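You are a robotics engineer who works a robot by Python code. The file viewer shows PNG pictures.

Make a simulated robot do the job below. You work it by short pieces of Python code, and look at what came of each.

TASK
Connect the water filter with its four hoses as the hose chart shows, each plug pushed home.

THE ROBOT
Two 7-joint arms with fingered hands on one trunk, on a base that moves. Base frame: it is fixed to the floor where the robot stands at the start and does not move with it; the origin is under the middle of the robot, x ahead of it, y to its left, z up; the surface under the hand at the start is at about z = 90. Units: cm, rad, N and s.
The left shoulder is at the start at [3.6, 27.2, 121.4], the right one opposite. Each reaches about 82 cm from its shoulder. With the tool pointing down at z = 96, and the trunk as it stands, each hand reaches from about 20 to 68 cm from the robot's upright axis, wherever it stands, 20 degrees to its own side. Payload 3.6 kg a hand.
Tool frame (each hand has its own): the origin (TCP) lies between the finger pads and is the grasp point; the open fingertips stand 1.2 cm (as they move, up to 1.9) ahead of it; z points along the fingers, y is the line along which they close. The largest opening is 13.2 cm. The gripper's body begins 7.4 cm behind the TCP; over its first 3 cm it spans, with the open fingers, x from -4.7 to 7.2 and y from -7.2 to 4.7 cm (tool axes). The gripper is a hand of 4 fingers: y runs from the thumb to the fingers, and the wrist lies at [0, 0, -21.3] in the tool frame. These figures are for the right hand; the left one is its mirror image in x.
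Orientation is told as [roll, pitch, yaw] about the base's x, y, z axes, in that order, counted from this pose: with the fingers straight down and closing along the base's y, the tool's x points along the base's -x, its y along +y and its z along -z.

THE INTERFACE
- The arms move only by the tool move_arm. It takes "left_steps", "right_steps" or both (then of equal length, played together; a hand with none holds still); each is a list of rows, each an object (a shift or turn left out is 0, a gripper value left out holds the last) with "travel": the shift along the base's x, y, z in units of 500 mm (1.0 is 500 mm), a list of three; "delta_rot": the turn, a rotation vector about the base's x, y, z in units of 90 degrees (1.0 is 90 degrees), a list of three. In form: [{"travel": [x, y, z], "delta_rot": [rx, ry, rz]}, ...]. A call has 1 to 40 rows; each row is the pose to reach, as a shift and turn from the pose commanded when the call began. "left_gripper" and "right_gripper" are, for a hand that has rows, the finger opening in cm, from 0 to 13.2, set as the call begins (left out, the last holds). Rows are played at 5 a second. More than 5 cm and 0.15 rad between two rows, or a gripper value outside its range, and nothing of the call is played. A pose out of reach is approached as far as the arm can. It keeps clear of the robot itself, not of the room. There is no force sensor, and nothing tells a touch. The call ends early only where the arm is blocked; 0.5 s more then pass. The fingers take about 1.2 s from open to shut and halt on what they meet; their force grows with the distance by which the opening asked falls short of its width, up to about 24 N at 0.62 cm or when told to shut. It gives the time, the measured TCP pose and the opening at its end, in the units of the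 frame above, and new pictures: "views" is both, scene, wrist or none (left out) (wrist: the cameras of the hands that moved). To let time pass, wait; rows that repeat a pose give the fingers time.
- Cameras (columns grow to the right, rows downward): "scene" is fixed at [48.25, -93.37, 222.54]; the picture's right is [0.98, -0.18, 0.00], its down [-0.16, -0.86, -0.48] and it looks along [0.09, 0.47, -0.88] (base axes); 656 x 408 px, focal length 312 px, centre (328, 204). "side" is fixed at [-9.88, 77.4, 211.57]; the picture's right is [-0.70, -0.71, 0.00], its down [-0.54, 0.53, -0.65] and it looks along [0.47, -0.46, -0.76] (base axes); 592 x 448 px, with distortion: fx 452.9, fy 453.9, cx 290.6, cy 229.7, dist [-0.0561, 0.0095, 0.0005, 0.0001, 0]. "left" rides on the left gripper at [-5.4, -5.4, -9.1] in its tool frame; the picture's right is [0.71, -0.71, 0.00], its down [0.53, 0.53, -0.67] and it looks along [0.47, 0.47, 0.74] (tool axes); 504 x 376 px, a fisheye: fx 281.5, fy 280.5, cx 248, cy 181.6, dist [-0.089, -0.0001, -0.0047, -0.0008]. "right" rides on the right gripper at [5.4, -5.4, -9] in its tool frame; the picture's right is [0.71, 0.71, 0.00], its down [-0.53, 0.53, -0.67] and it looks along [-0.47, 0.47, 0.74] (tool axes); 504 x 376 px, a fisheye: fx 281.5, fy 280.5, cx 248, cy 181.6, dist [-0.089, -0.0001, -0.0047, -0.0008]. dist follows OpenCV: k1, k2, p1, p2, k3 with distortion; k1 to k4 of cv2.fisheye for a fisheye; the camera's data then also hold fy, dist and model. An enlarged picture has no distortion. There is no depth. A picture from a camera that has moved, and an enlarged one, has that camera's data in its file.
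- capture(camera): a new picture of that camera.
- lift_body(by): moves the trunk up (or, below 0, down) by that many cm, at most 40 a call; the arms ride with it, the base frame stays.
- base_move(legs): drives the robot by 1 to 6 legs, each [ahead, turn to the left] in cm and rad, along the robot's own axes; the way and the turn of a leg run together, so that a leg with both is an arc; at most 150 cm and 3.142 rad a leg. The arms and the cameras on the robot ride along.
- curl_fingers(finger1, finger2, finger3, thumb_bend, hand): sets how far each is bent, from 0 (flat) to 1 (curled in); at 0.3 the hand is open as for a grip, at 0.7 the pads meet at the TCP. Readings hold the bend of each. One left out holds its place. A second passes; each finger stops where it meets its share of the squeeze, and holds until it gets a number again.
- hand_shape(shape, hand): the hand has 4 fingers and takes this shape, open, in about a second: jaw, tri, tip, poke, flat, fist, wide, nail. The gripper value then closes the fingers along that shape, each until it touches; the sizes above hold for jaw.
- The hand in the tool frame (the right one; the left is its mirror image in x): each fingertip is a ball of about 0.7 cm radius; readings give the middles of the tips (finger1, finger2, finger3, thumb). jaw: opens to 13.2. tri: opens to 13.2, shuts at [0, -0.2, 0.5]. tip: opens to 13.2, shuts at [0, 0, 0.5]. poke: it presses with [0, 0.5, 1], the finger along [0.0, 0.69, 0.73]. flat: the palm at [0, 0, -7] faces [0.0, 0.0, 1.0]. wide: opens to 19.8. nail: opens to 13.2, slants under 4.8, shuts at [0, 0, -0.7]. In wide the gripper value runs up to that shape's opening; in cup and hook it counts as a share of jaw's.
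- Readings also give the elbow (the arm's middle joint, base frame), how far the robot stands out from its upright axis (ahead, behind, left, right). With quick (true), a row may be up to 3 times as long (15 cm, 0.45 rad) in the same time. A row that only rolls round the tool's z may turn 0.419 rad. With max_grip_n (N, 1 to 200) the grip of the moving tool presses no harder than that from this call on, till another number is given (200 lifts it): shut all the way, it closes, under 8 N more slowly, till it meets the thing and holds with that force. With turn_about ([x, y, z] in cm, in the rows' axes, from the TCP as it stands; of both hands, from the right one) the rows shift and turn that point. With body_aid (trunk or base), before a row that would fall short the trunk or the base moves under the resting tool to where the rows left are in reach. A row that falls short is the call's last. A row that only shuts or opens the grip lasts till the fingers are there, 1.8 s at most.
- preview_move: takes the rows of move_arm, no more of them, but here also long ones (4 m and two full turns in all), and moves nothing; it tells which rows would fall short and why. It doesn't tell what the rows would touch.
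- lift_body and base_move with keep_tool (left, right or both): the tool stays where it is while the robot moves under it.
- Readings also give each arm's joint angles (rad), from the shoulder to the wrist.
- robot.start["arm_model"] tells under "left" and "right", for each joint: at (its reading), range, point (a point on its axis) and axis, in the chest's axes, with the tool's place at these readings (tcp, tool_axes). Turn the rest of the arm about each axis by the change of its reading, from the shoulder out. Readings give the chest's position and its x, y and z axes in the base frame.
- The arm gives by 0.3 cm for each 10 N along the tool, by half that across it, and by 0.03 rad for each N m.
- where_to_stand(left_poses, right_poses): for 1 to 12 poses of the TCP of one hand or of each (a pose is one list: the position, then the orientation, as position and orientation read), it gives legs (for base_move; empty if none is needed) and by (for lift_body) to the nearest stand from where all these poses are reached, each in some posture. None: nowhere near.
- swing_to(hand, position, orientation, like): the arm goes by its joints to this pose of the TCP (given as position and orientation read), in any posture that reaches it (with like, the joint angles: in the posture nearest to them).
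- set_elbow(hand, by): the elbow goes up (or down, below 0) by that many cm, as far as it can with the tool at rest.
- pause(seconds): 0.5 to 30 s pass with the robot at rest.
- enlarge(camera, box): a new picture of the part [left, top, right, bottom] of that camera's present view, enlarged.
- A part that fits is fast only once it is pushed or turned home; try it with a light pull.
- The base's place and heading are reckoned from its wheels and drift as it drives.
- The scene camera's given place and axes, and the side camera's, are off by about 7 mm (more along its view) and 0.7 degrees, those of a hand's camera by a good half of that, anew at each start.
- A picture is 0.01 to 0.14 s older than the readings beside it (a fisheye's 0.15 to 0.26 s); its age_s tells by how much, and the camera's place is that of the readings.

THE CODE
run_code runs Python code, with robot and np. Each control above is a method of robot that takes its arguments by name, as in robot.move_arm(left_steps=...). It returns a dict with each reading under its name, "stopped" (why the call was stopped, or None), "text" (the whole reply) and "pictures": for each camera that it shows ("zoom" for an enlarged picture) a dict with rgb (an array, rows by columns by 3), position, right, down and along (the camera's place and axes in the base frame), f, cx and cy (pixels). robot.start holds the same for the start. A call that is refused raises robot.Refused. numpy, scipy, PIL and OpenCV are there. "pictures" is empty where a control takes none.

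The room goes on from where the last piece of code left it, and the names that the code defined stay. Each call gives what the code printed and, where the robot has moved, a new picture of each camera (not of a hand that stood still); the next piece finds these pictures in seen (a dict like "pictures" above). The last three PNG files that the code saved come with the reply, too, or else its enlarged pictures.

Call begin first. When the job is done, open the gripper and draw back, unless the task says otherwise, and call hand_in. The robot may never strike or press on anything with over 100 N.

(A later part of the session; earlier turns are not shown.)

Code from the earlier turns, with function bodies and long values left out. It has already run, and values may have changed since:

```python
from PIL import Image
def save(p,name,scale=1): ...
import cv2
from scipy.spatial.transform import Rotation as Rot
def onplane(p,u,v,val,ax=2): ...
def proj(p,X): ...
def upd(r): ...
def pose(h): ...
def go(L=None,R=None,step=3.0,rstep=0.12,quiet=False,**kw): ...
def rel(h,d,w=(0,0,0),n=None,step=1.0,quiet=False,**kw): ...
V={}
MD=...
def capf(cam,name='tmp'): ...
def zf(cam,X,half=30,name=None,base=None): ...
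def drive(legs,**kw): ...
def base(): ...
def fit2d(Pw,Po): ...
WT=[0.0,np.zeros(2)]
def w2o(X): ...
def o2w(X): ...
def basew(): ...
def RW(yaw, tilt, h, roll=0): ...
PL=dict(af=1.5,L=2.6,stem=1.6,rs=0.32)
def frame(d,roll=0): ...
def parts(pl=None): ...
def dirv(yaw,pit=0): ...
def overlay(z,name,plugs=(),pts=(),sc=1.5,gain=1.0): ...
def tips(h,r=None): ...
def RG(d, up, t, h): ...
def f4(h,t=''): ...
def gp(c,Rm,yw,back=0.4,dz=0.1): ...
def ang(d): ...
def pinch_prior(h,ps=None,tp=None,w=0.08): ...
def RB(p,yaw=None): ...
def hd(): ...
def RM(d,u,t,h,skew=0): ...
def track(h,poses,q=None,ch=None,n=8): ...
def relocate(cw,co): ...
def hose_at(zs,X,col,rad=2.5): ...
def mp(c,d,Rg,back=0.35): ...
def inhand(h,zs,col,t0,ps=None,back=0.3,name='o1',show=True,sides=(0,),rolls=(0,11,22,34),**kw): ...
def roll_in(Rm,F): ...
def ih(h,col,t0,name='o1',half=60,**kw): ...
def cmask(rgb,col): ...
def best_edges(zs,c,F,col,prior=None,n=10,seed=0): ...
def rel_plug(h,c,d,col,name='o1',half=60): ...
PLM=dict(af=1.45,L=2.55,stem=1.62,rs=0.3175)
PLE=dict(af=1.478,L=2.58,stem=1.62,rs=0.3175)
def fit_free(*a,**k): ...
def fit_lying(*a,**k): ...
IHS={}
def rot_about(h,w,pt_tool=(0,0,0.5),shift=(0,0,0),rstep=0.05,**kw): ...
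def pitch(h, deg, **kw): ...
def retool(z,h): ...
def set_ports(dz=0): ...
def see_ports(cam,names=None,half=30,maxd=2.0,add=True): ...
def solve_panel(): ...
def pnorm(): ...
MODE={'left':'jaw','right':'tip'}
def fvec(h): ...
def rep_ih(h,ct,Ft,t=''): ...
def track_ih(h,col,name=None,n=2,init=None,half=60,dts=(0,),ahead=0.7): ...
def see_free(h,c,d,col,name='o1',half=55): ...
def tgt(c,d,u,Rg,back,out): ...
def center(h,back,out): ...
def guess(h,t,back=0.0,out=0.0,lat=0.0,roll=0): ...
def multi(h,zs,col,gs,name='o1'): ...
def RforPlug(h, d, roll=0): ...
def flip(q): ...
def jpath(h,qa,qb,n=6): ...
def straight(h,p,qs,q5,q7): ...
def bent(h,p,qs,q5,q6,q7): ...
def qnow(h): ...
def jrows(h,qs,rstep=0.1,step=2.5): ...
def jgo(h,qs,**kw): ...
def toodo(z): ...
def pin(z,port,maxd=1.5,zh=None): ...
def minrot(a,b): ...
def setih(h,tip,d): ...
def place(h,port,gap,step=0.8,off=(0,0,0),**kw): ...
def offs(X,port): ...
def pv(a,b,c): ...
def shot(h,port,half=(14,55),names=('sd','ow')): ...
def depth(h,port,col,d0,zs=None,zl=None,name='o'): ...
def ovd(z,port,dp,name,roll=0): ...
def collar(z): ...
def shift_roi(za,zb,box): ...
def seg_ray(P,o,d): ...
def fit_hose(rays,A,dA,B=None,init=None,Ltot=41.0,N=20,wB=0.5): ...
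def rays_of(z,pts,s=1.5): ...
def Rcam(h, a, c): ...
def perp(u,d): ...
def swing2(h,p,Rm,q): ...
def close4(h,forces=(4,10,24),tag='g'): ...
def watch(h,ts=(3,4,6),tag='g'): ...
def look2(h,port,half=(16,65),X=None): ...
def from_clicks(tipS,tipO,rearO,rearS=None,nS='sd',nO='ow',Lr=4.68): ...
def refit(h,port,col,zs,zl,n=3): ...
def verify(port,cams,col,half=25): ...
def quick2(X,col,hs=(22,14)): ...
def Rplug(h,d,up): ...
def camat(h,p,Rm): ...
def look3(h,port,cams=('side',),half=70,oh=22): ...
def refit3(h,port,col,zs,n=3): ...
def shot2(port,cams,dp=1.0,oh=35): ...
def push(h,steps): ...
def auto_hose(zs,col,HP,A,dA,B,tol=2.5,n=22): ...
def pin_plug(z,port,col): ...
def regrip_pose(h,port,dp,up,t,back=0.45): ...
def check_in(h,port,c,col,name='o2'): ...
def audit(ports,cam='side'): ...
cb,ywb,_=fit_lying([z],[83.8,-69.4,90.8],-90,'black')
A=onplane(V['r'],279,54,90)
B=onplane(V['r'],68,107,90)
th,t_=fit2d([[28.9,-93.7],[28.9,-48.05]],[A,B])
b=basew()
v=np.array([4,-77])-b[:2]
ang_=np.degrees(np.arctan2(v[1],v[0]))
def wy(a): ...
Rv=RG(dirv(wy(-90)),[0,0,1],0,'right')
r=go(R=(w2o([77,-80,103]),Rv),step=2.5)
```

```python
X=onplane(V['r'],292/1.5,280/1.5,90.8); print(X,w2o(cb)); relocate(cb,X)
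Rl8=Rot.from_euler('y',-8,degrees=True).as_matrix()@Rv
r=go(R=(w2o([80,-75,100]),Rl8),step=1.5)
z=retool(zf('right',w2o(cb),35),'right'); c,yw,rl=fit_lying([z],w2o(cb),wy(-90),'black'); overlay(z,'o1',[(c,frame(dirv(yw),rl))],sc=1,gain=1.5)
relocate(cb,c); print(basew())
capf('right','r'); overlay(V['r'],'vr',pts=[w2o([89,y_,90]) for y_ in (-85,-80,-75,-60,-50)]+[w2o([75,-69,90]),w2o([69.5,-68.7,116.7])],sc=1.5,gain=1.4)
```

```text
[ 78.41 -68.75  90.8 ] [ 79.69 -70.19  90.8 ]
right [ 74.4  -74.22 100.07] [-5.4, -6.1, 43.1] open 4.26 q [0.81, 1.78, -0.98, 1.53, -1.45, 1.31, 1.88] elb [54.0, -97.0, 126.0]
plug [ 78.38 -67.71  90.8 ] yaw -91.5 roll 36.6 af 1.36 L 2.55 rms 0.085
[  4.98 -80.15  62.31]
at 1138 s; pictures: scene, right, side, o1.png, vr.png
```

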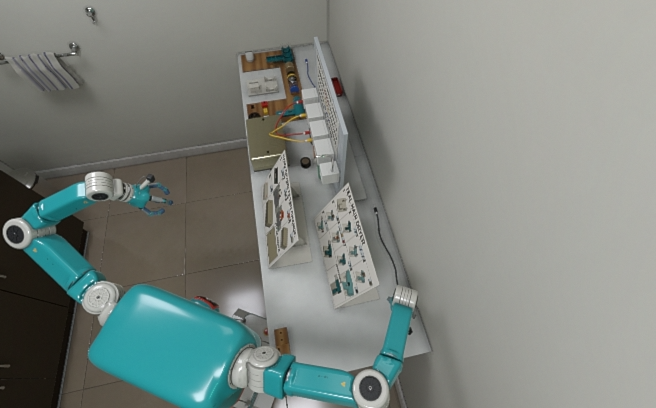

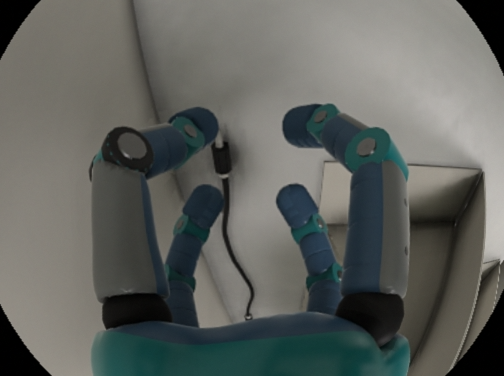

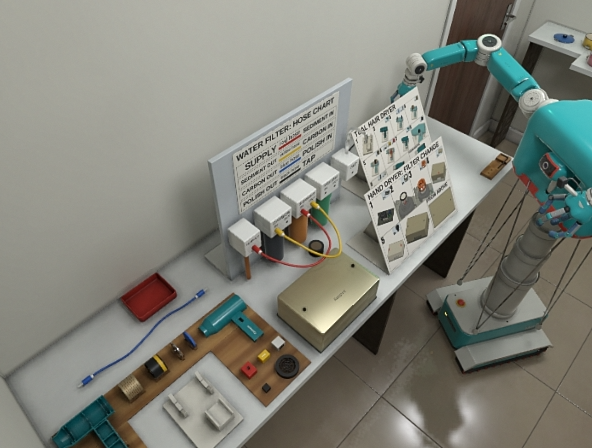

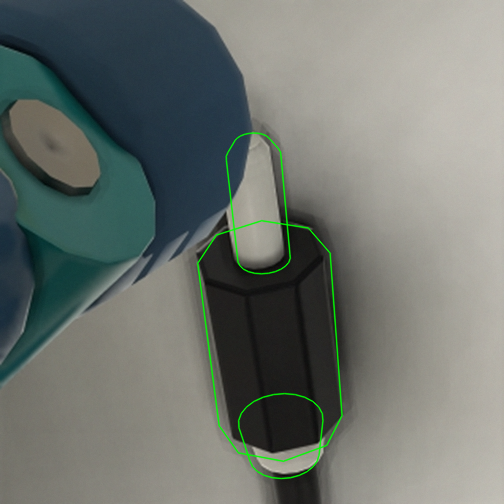

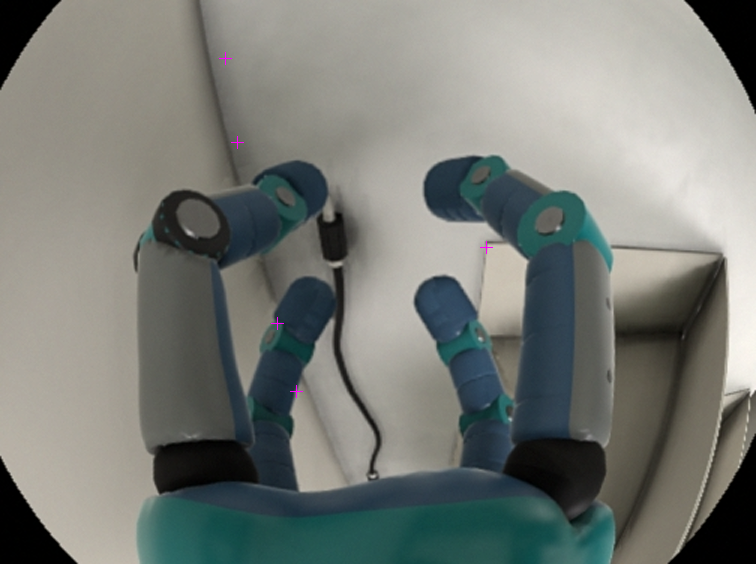

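```python
pc=c-0.3*dirv(yw)+[0,0,0.42]-0.5*Rl8[:,2]
r=go(R=(pc+[-0.5,-0.5,3.5],Rl8),step=1.2,quiet=True)
z=retool(zf('right',c,50),'right'); c,yw,rl=fit_lying([z],c,yw,'black'); overlay(z,'o1',[(c,frame(dirv(yw),rl))],sc=1,gain=1.5)
pc=c-0.3*dirv(yw)+[0,0,0.42]-0.5*Rl8[:,2]
r=go(R=(pc,Rl8),step=0.7); print(tips('right'))
rel('right',(0,0,0),n=3,right_gripper=3.3,quiet=True)
r=go(R=(pc+[-2.5,0,-0.2],Rv),step=0.5,rstep=0.03,quiet=True)
rel('right',(-2.3,0,0),step=0.5)
rel('right',(0,0,0),n=3,right_gripper=4.6,quiet=True)
rel('right',(0,-1,5),step=1.2,quiet=True)
```

```text
plug [ 78.56 -67.48  90.8 ] yaw -90.1 roll -62.8 af 1.28 L 2.55 rms 0.069
right [ 78.55 -67.24  91.78] [-5.6, -5.8, 43.7] open 4.26 q [0.9, 1.42, -1.07, 1.14, -1.59, 1.28, 1.8] elb [57.0, -89.0, 119.0]
[[ 76.68 -69.17  90.95]
 [ 76.76 -65.21  91.06]
 [ 80.59 -65.22  91.57]
 [ 80.58 -69.32  91.58]]
right [ 73.64 -67.15  91.66] [-0.1, -0.3, 42.9] open 3.33 q [0.87, 1.46, -1.04, 1.26, -1.48, 1.34, 1.87] elb [57.0, -90.0, 119.0]
at 1149 s; pictures: scene, right, side, o1.png
```

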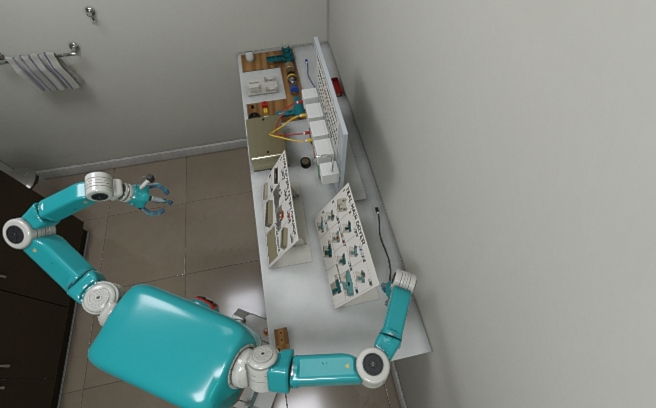

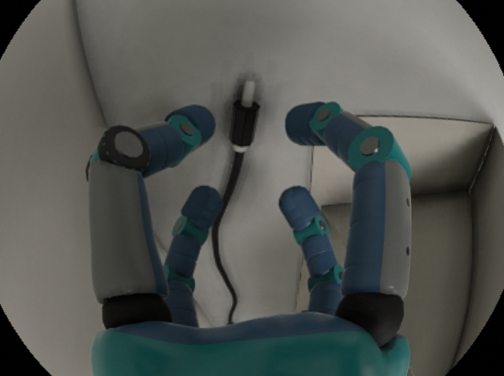

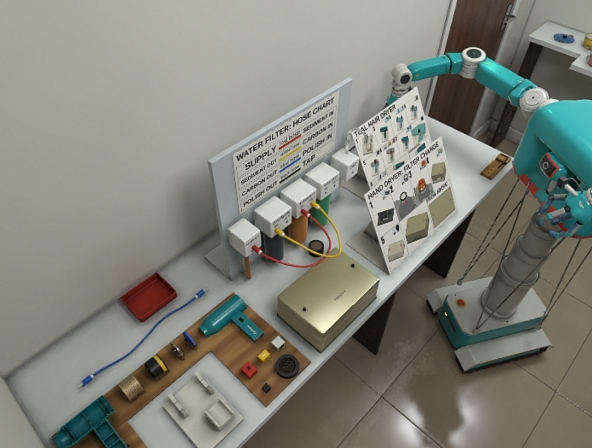

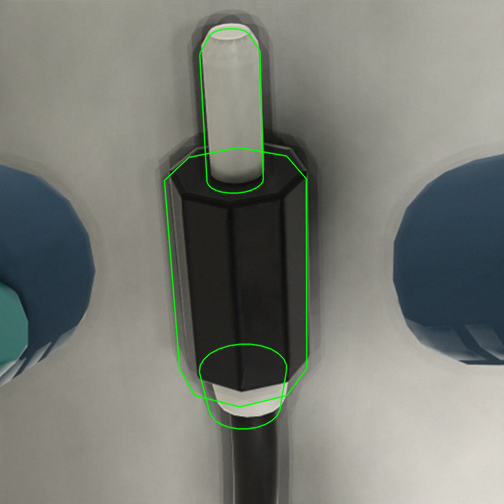

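```python
import inspect, time
for c in ('scene','side','right'):
    save(capf(c,c[:2]),c+'.png',2)
print(pose('right'),basew())
print(MD['right']['rng'])
```

```text
(array([ 73.54, -68.09,  96.72]), array([[-0.73, -0.68,  0.  ],
       [-0.68,  0.73,  0.  ],
       [-0.  , -0.  , -1.  ]])) [  4.98 -80.15  62.31]
[[-1.15  2.97]
 [-0.4   2.57]
 [-2.57  2.57]
 [ 0.03  2.51]
 [-2.86  2.86]
 [-2.01  2.01]
 [-3.    3.  ]]
at 1149 s; pictures: scene.png, side.png, right.png
```

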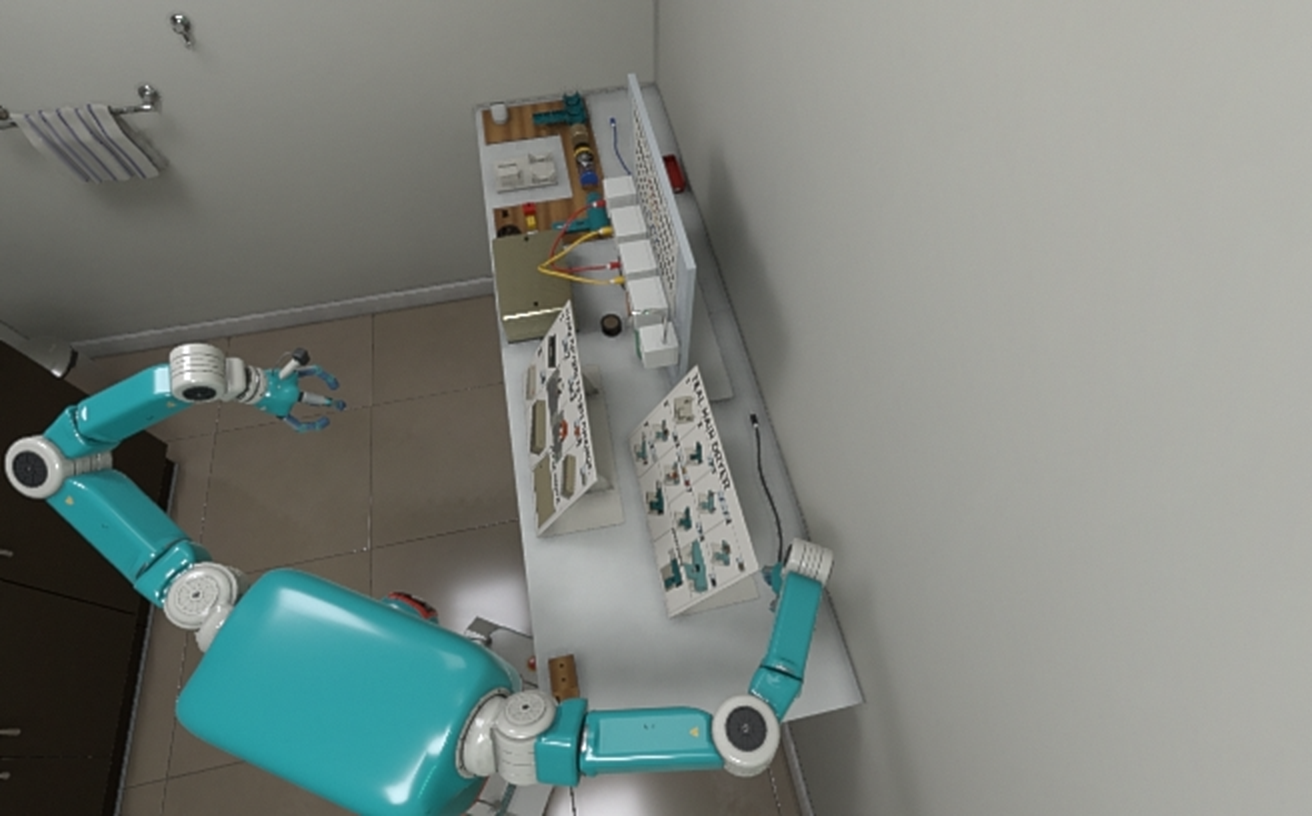

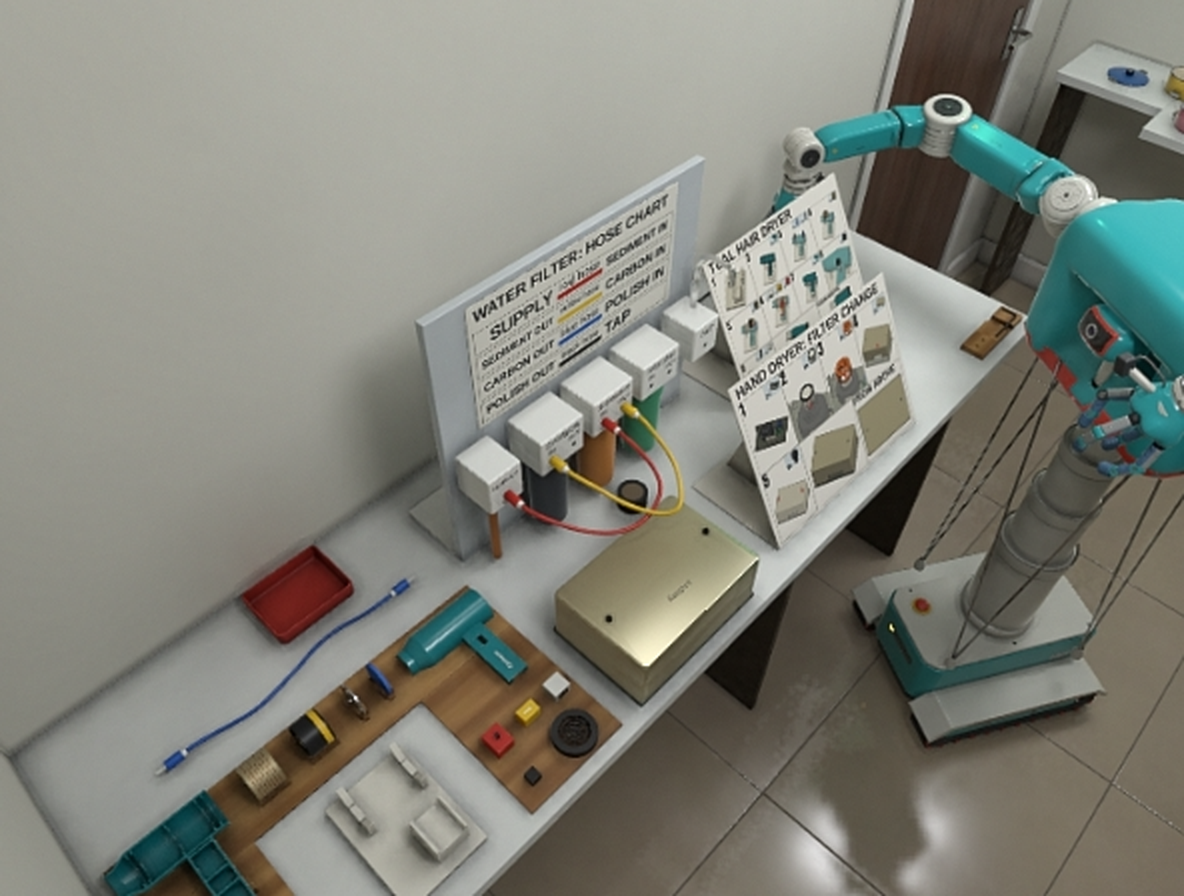

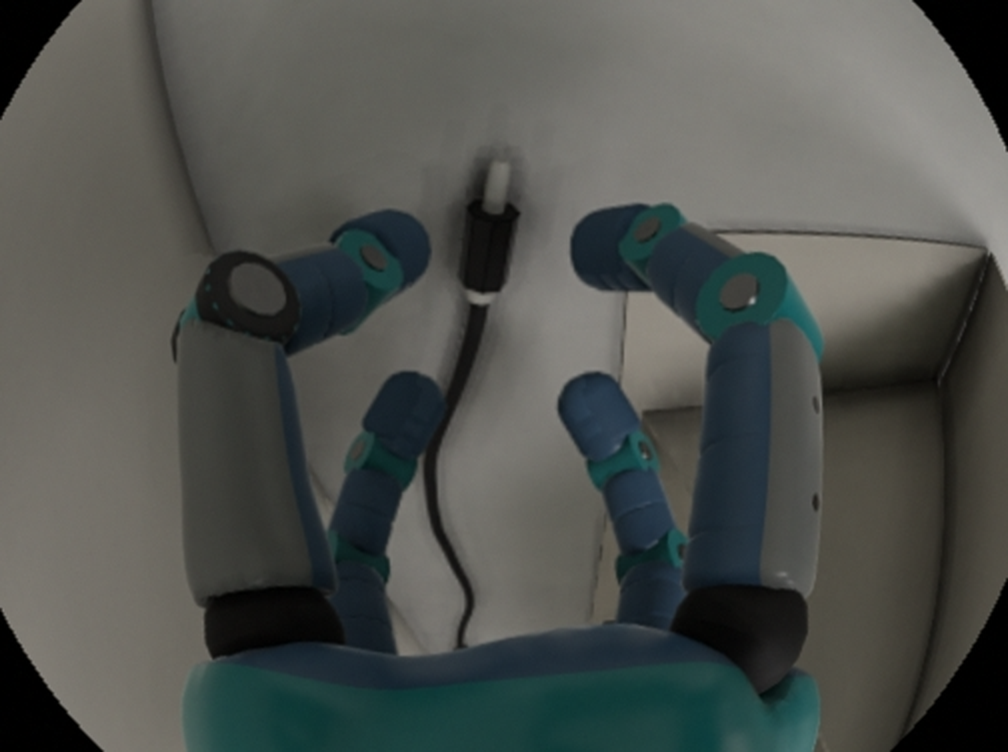

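```python
h='right'
rel(h,(0,0,3),quiet=True)
Rp=RW(wy(-93),0,'right')
print(np.round(Rp,2), np.round(pose(h)[1],2))
track(h,[(pose(h)[0],Rp)])
go(R=(pose(h)[0],Rp))
upd(robot.hand_shape(shape='tip',hand=h)); MODE[h]='tip'; f4(h,'tip')
rel(h,(0,0,0),n=5,right_gripper=3.5,quiet=True); f4(h,'3.5')
upd(robot.curl_fingers(finger1=0,finger3=0,hand=h)); f4(h,'curl0')
for c in ('scene','right'):
    save(capf(c,c[:2]),c+'.png',2)
zf('scene',o2w(pose(h)[0]),40,'zs')
```

```text
[[-0.09 -1.    0.  ]
 [-1.    0.09  0.  ]
 [ 0.    0.   -1.  ]] [[-0.73 -0.68  0.  ]
 [-0.68  0.73  0.  ]
 [-0.   -0.   -1.  ]]
right [ 73.6 -68.2  99.6] [ 1.03  1.58 -1.1   1.32 -1.4   1.47  1.12] err 0.0 margin 0.50 elbow [ 56. -91. 123.] wrist [ 74. -68. 121.]
right [ 73.72 -68.3   99.57] [-0.1, 0.1, 84.8] open 4.59 q [0.94, 1.56, -0.97, 1.31, -1.44, 1.5, 1.12] elb [57.0, -92.0, 122.0]
tip open 12.64 [0.12, 0.31, 0.08, 0.32] [[8.91, 0.04, -0.26], [0.07, 7.14, 0.62], [-9.33, -0.03, -0.68], [0.0, -7.12, 0.58]]
3.5 open 3.38 [0.05, 0.6, 0.07, 0.6] [[9.69, -0.02, -0.96], [-0.03, 2.36, 0.53], [-9.46, 0.01, -0.71], [-0.04, -2.4, 0.47]]
curl0 open 8.75 [0.0, 0.6, 0.0, 0.6] [[9.82, 0.11, -1.07], [-0.03, 2.36, 0.53], [-9.98, -0.08, -1.32], [-0.04, -2.4, 0.47]]
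at 1158 s; pictures: scene, right, side, scene.png, right.png, zs.png
```

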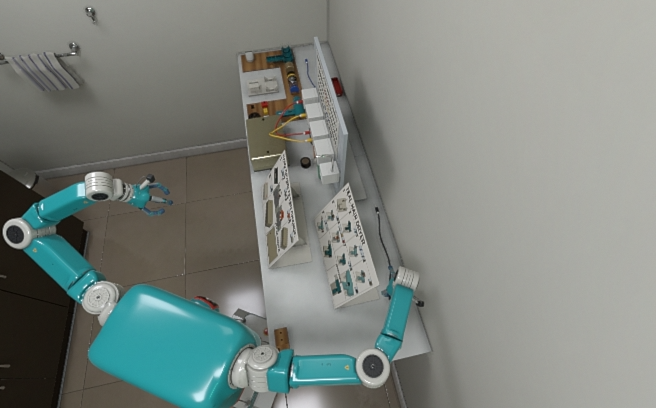

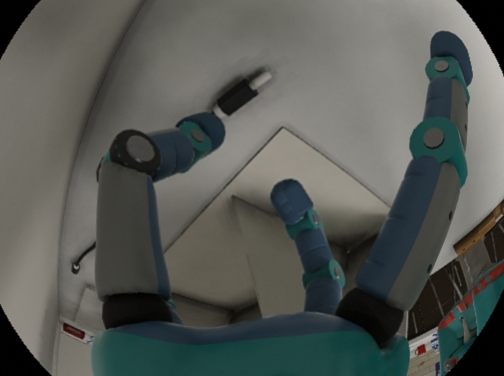

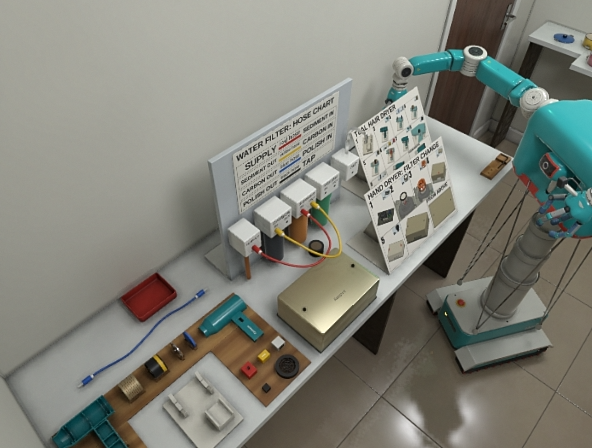

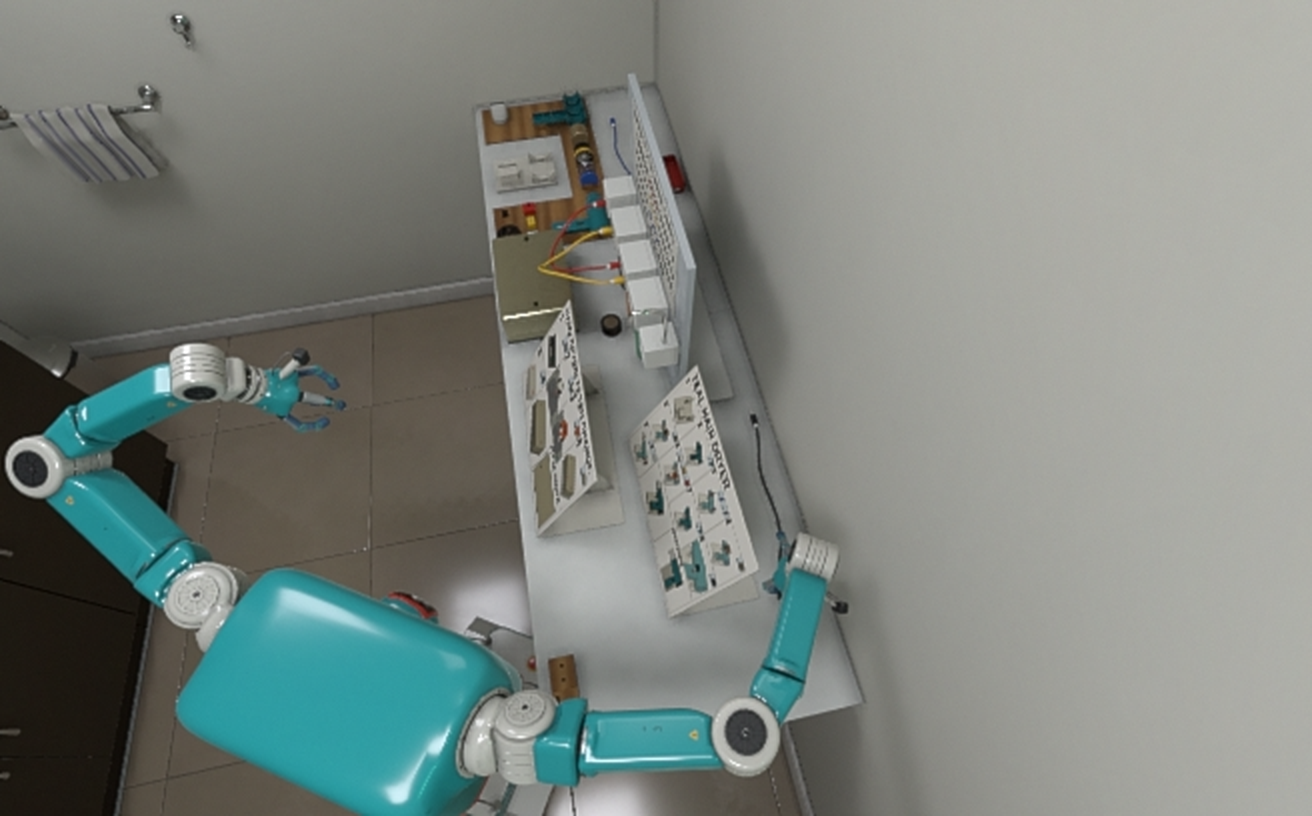

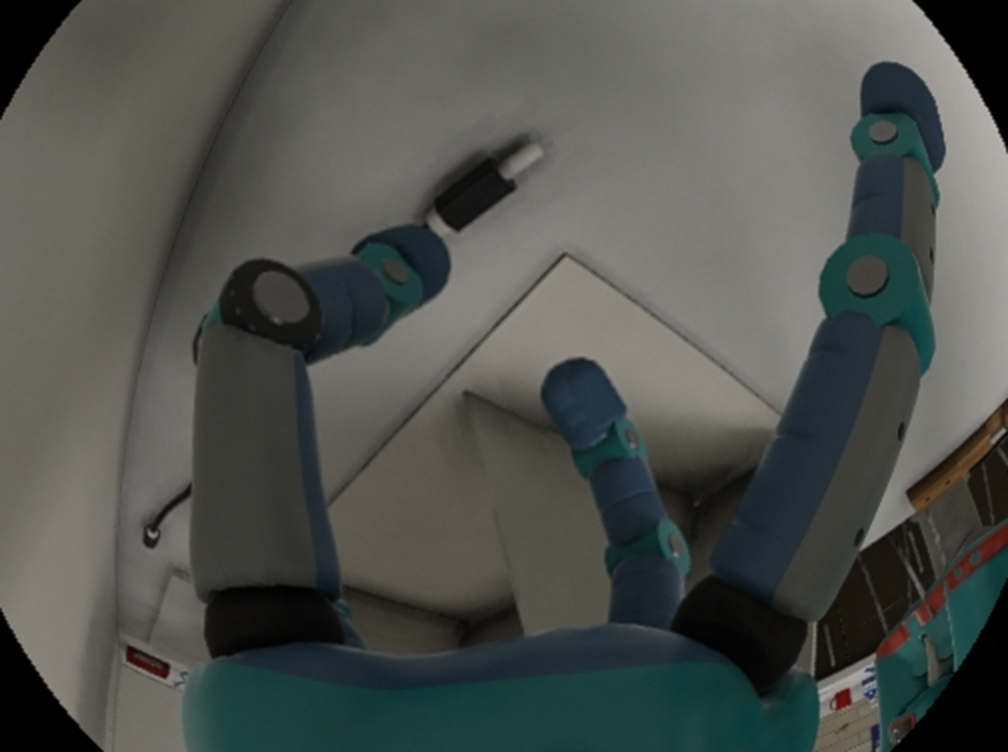

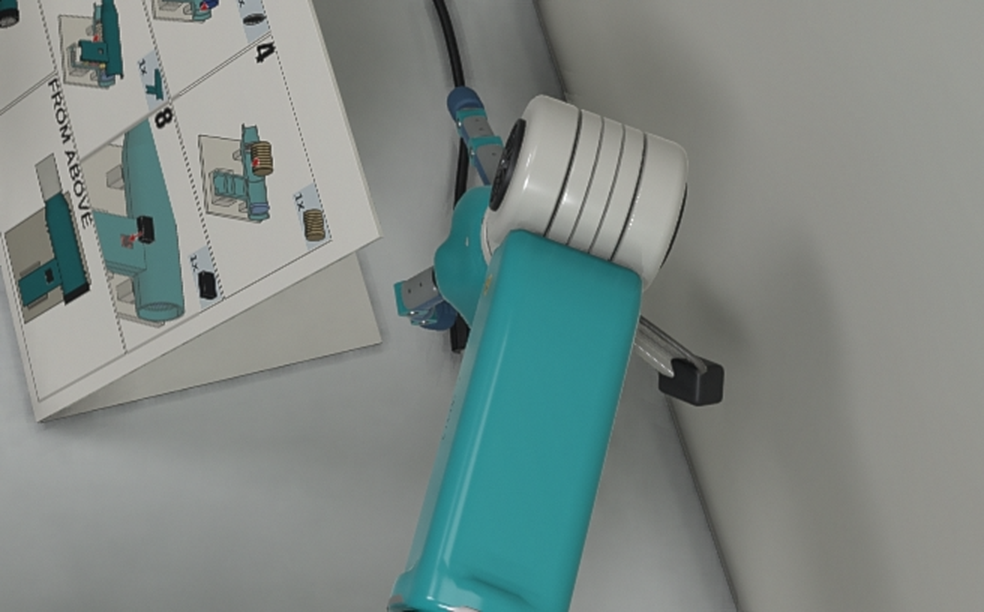

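```python
upd(robot.hand_shape(shape='tip',hand=h)); rel(h,(0,0,0),n=6,right_gripper=3.8,quiet=True); f4(h)
c0=np.array([73.8,-67.5,90.78])
z1=retool(zf(h,c0,40),h)
c1,yw1,ro1=fit_lying([z1],c0,-95,'black')
Rp=RW(yw1,0,h)
go(R=(gp(c1,Rp,yw1,0.0,3.0),Rp),step=1.5)
z2=retool(zf(h,c1,55),h)
c2,yw2,ro2=fit_lying([z2],c1,yw1,'black')
c3,F3,inl=best_edges([z1,z2],c2,frame(dirv(yw2)),'black',n=6); print(c3,ang(F3[:,0]),inl,np.round(F3,2))
overlay(z1,'o1',[(c3,F3)],gain=1.8); overlay(z2,'o2',[(c3,F3)],gain=1.8)
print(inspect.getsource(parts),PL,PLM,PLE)
```

```text
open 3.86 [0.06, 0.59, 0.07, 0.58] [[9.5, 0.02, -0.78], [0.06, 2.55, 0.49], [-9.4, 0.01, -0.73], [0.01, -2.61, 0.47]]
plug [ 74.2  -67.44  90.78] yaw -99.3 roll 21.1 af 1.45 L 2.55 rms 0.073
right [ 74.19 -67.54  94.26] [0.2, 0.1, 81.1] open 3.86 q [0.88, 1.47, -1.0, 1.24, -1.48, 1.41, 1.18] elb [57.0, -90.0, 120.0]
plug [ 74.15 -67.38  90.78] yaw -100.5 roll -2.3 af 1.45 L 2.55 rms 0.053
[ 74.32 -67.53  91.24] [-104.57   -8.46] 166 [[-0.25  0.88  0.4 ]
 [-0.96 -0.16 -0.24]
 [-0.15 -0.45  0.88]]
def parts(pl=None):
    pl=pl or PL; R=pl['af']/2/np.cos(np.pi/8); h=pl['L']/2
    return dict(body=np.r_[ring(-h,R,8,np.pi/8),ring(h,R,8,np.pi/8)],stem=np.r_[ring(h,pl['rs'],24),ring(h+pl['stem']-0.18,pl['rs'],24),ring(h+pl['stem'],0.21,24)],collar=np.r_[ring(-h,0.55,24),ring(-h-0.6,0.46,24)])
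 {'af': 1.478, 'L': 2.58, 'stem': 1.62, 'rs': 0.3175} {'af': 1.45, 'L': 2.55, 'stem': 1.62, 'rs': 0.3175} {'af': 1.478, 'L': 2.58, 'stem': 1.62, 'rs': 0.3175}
at 1163 s; pictures: scene, right, side, o1.png, o2.png
```

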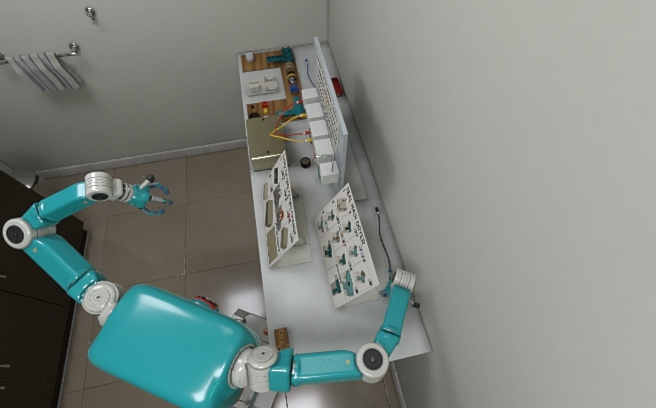

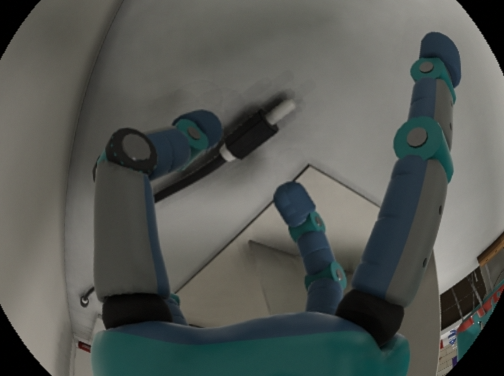

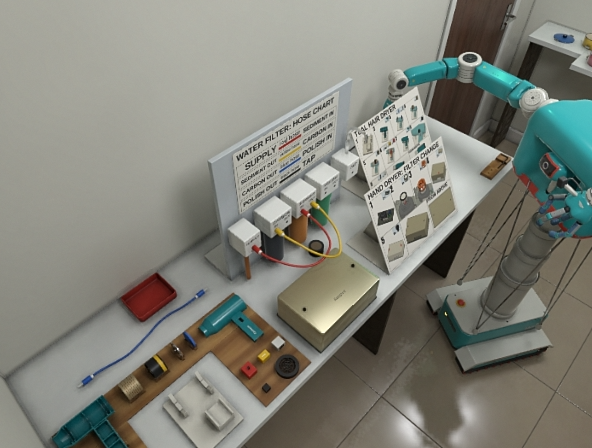

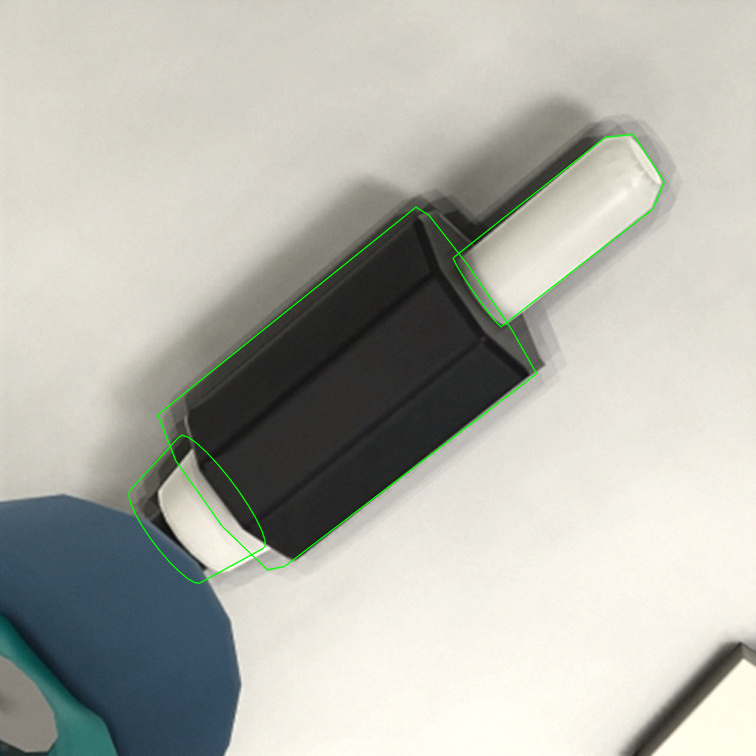

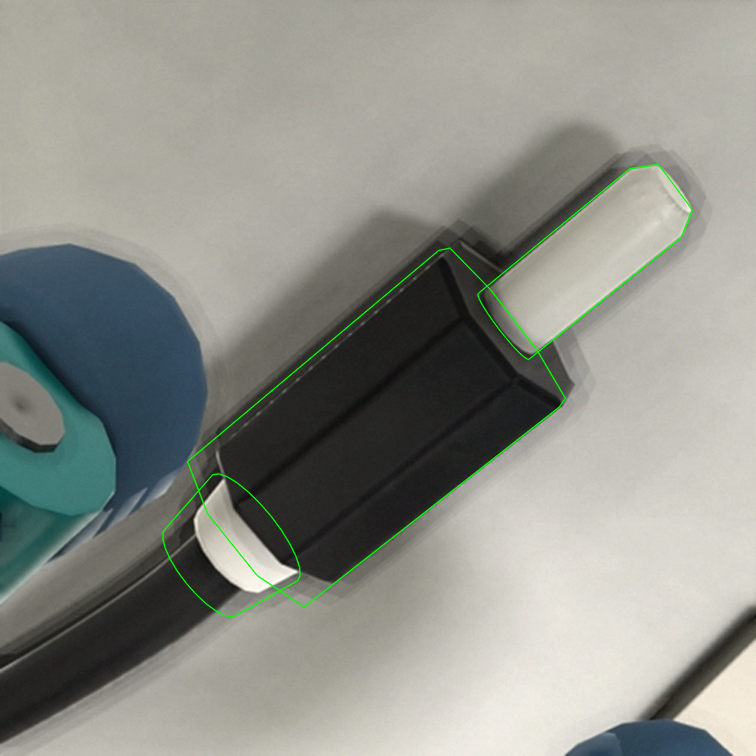

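```python
pr=lambda c,F:np.r_[(c[2]-90.75)/0.01,F[2,0]/0.005,F[2,1]/0.02]
c3,F3,inl=best_edges([z1,z2],c2,frame(dirv(yw2)),'black',n=6,prior=pr); print(c3,ang(F3[:,0]),inl,np.round(F3,2))
overlay(z1,'o1',[(c3,F3)],gain=1.8); overlay(z2,'o2',[(c3,F3)],gain=1.8)
```

```text
[ 74.32 -67.53  91.23] [-104.52   -8.35] 167 [[-0.25  0.88  0.4 ]
 [-0.96 -0.16 -0.24]
 [-0.15 -0.44  0.88]]
at 1163 s; pictures: o1.png, o2.png
```

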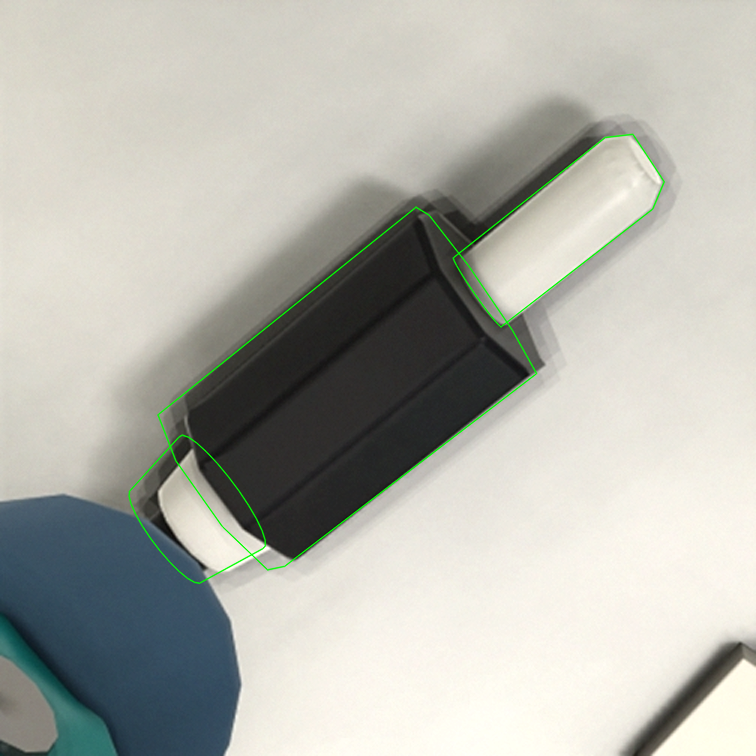

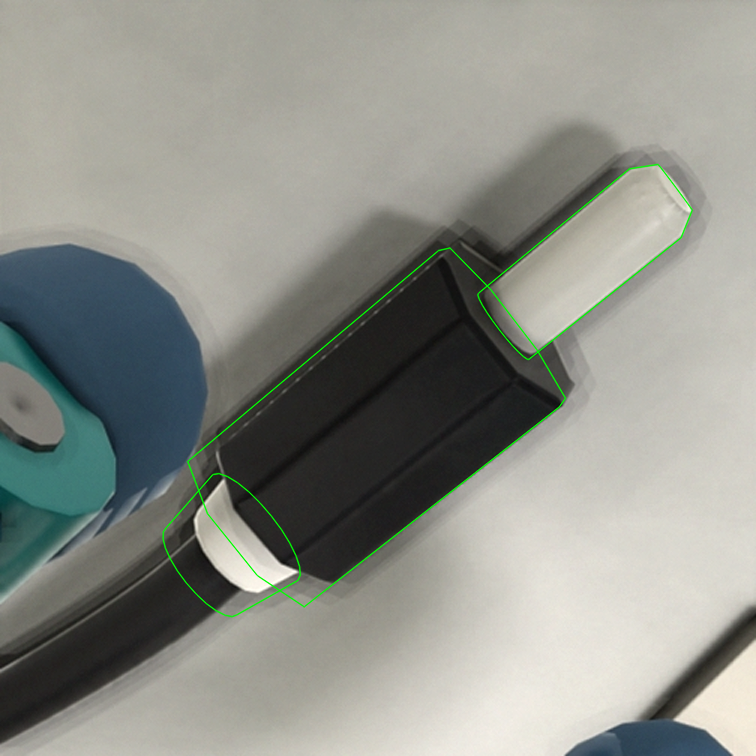

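```python
def wire(z,name,c,F,sc=1.5,gain=2.5,pts=()):
    im=np.clip(cv2.resize(np.array(z['rgb']).astype(np.uint8),None,fx=sc,fy=sc,interpolation=cv2.INTER_CUBIC).astype(float)/255,0,1)**(1/gain)*255
    im=im.astype(np.uint8).copy()
    B=parts()['body']@F.T+c; uv=proj(z,B)*sc-0.5
    for k in range(16): cv2.circle(im,tuple(np.round(uv[k]).astype(int)),2,(0,255,0),-1)
    for k in ('stem','collar'):
        u=proj(z,parts()[k]@F.T+c)*sc-0.5; cv2.polylines(im,[cv2.convexHull(np.round(u*16).astype(np.int32))],True,(0,255,0),1,cv2.LINE_AA,4)
    for X in pts:
        u,v=proj(z,X)[0]*sc-0.5; cv2.drawMarker(im,(int(round(u)),int(round(v))),(255,0,255),cv2.MARKER_CROSS,12,1)
    Image.fromarray(im).save(name+'.png')
wire(z1,'o1',c2,frame(dirv(yw2)),gain=1.8); wire(z2,'o2',c2,frame(dirv(yw2)),gain=1.8)
```

```text
at 1163 s; pictures: o1.png, o2.png
```

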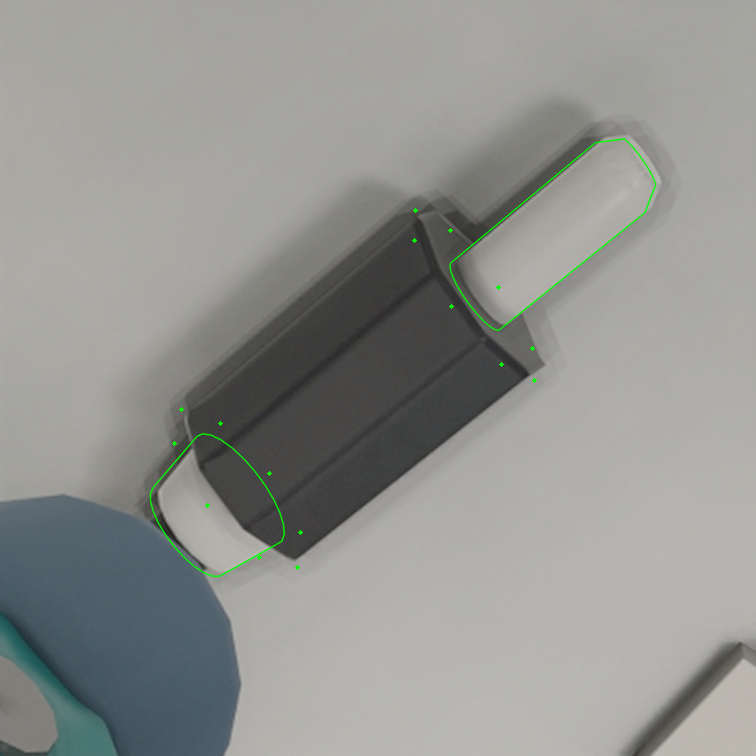

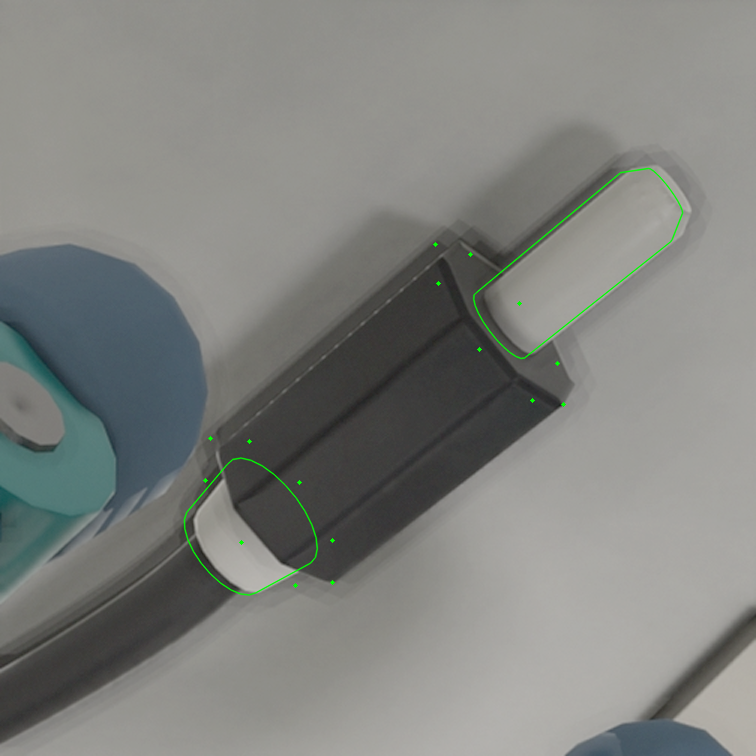

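```python
yw=-100.5; cb=c2+0.07*dirv(yw)
Rp=RW(yw,5,h)
go(R=(gp(cb,Rp,yw,0.25,1.2),Rp),step=1.0)
z3=retool(zf(h,cb,60),h); wire(z3,'o1',cb,frame(dirv(yw),0.39),gain=1.8)
go(R=(gp(cb,Rp,yw,0.25,0.03),Rp),step=0.4)
print(tips(h).round(2), cb)
z4=retool(zf(h,cb,70),h); wire(z4,'o2',cb,frame(dirv(yw),0.39),gain=1.8)
```

```text
right [ 74.2  -66.9   92.38] [0.0, 5.1, 79.3] open 3.86 q [0.92, 1.39, -1.04, 1.16, -1.54, 1.48, 1.21] elb [57.0, -88.0, 119.0]
right [ 74.28 -67.3   91.29] [0.0, 5.1, 79.3] open 3.86 q [0.9, 1.38, -1.04, 1.16, -1.54, 1.45, 1.2] elb [57.0, -88.0, 118.0]
[[ 72.52 -76.53  92.91]
 [ 71.76 -66.93  90.81]
 [ 76.02 -58.03  91.18]
 [ 76.83 -67.84  90.82]] [ 74.13 -67.45  90.78]
at 1165 s; pictures: scene, right, side, o1.png, o2.png
```

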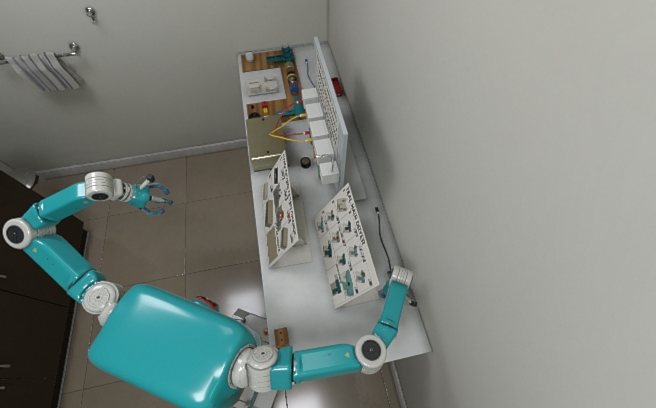

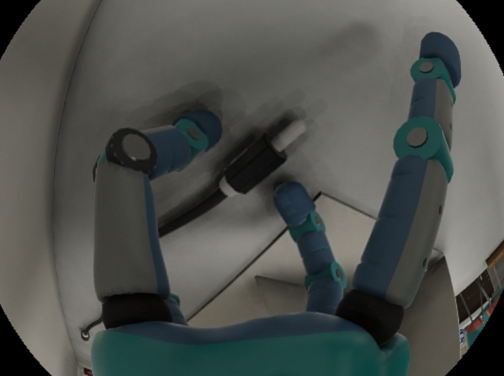

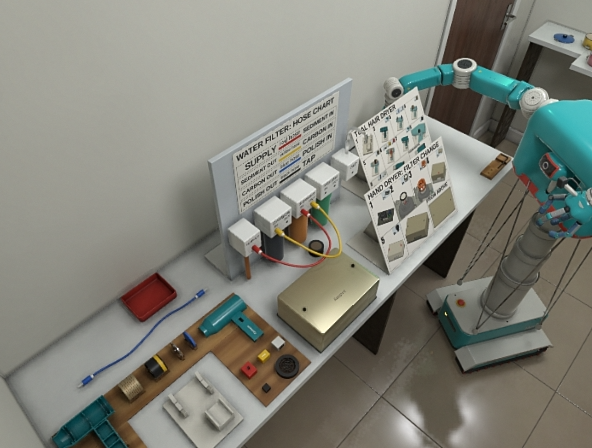

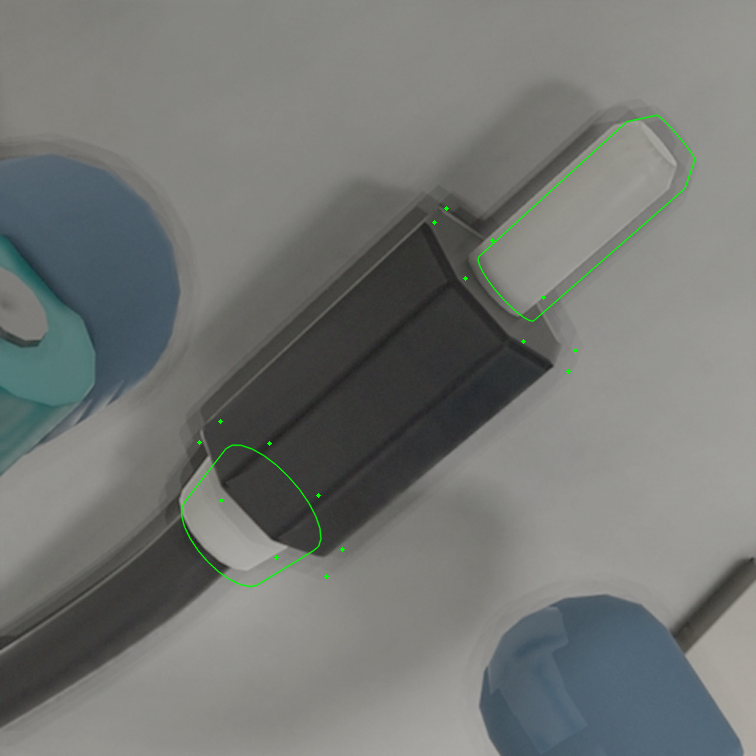

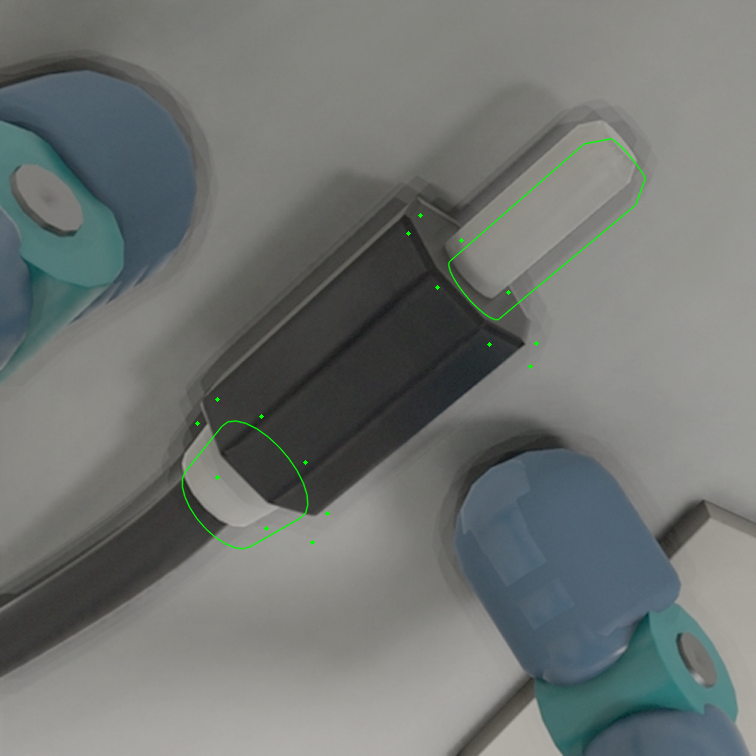

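```python
rel(h,-0.12*dirv(yw),n=1,quiet=True)
rel(h,(0,0,0),n=6,right_gripper=0,max_grip_n=24,quiet=True); f4(h,'shut')
rel(h,(0,0,1.5),step=0.4,quiet=True); f4(h,'up')
p,Rm=pose(h); IHS[h]=guess(h,5,0.2)
z5=retool(zf(h,p+0.5*Rm[:,2],70),h); wire(z5,'o1',p+Rm@IHS[h][0],Rm@IHS[h][1],gain=1.8)
```

```text
shut open 1.26 [0.21, 0.67, 0.22, 0.67] [[8.06, 0.1, 0.26], [0.0, 1.17, 0.54], [-8.1, 0.02, 0.08], [-0.01, -1.02, 0.43]]
up open 1.26 [0.27, 0.67, 0.27, 0.67] [[7.62, -0.08, 0.39], [0.0, 1.17, 0.54], [-7.52, 0.08, 0.38], [-0.01, -1.02, 0.43]]
at 1169 s; pictures: scene, right, side, o1.png
```

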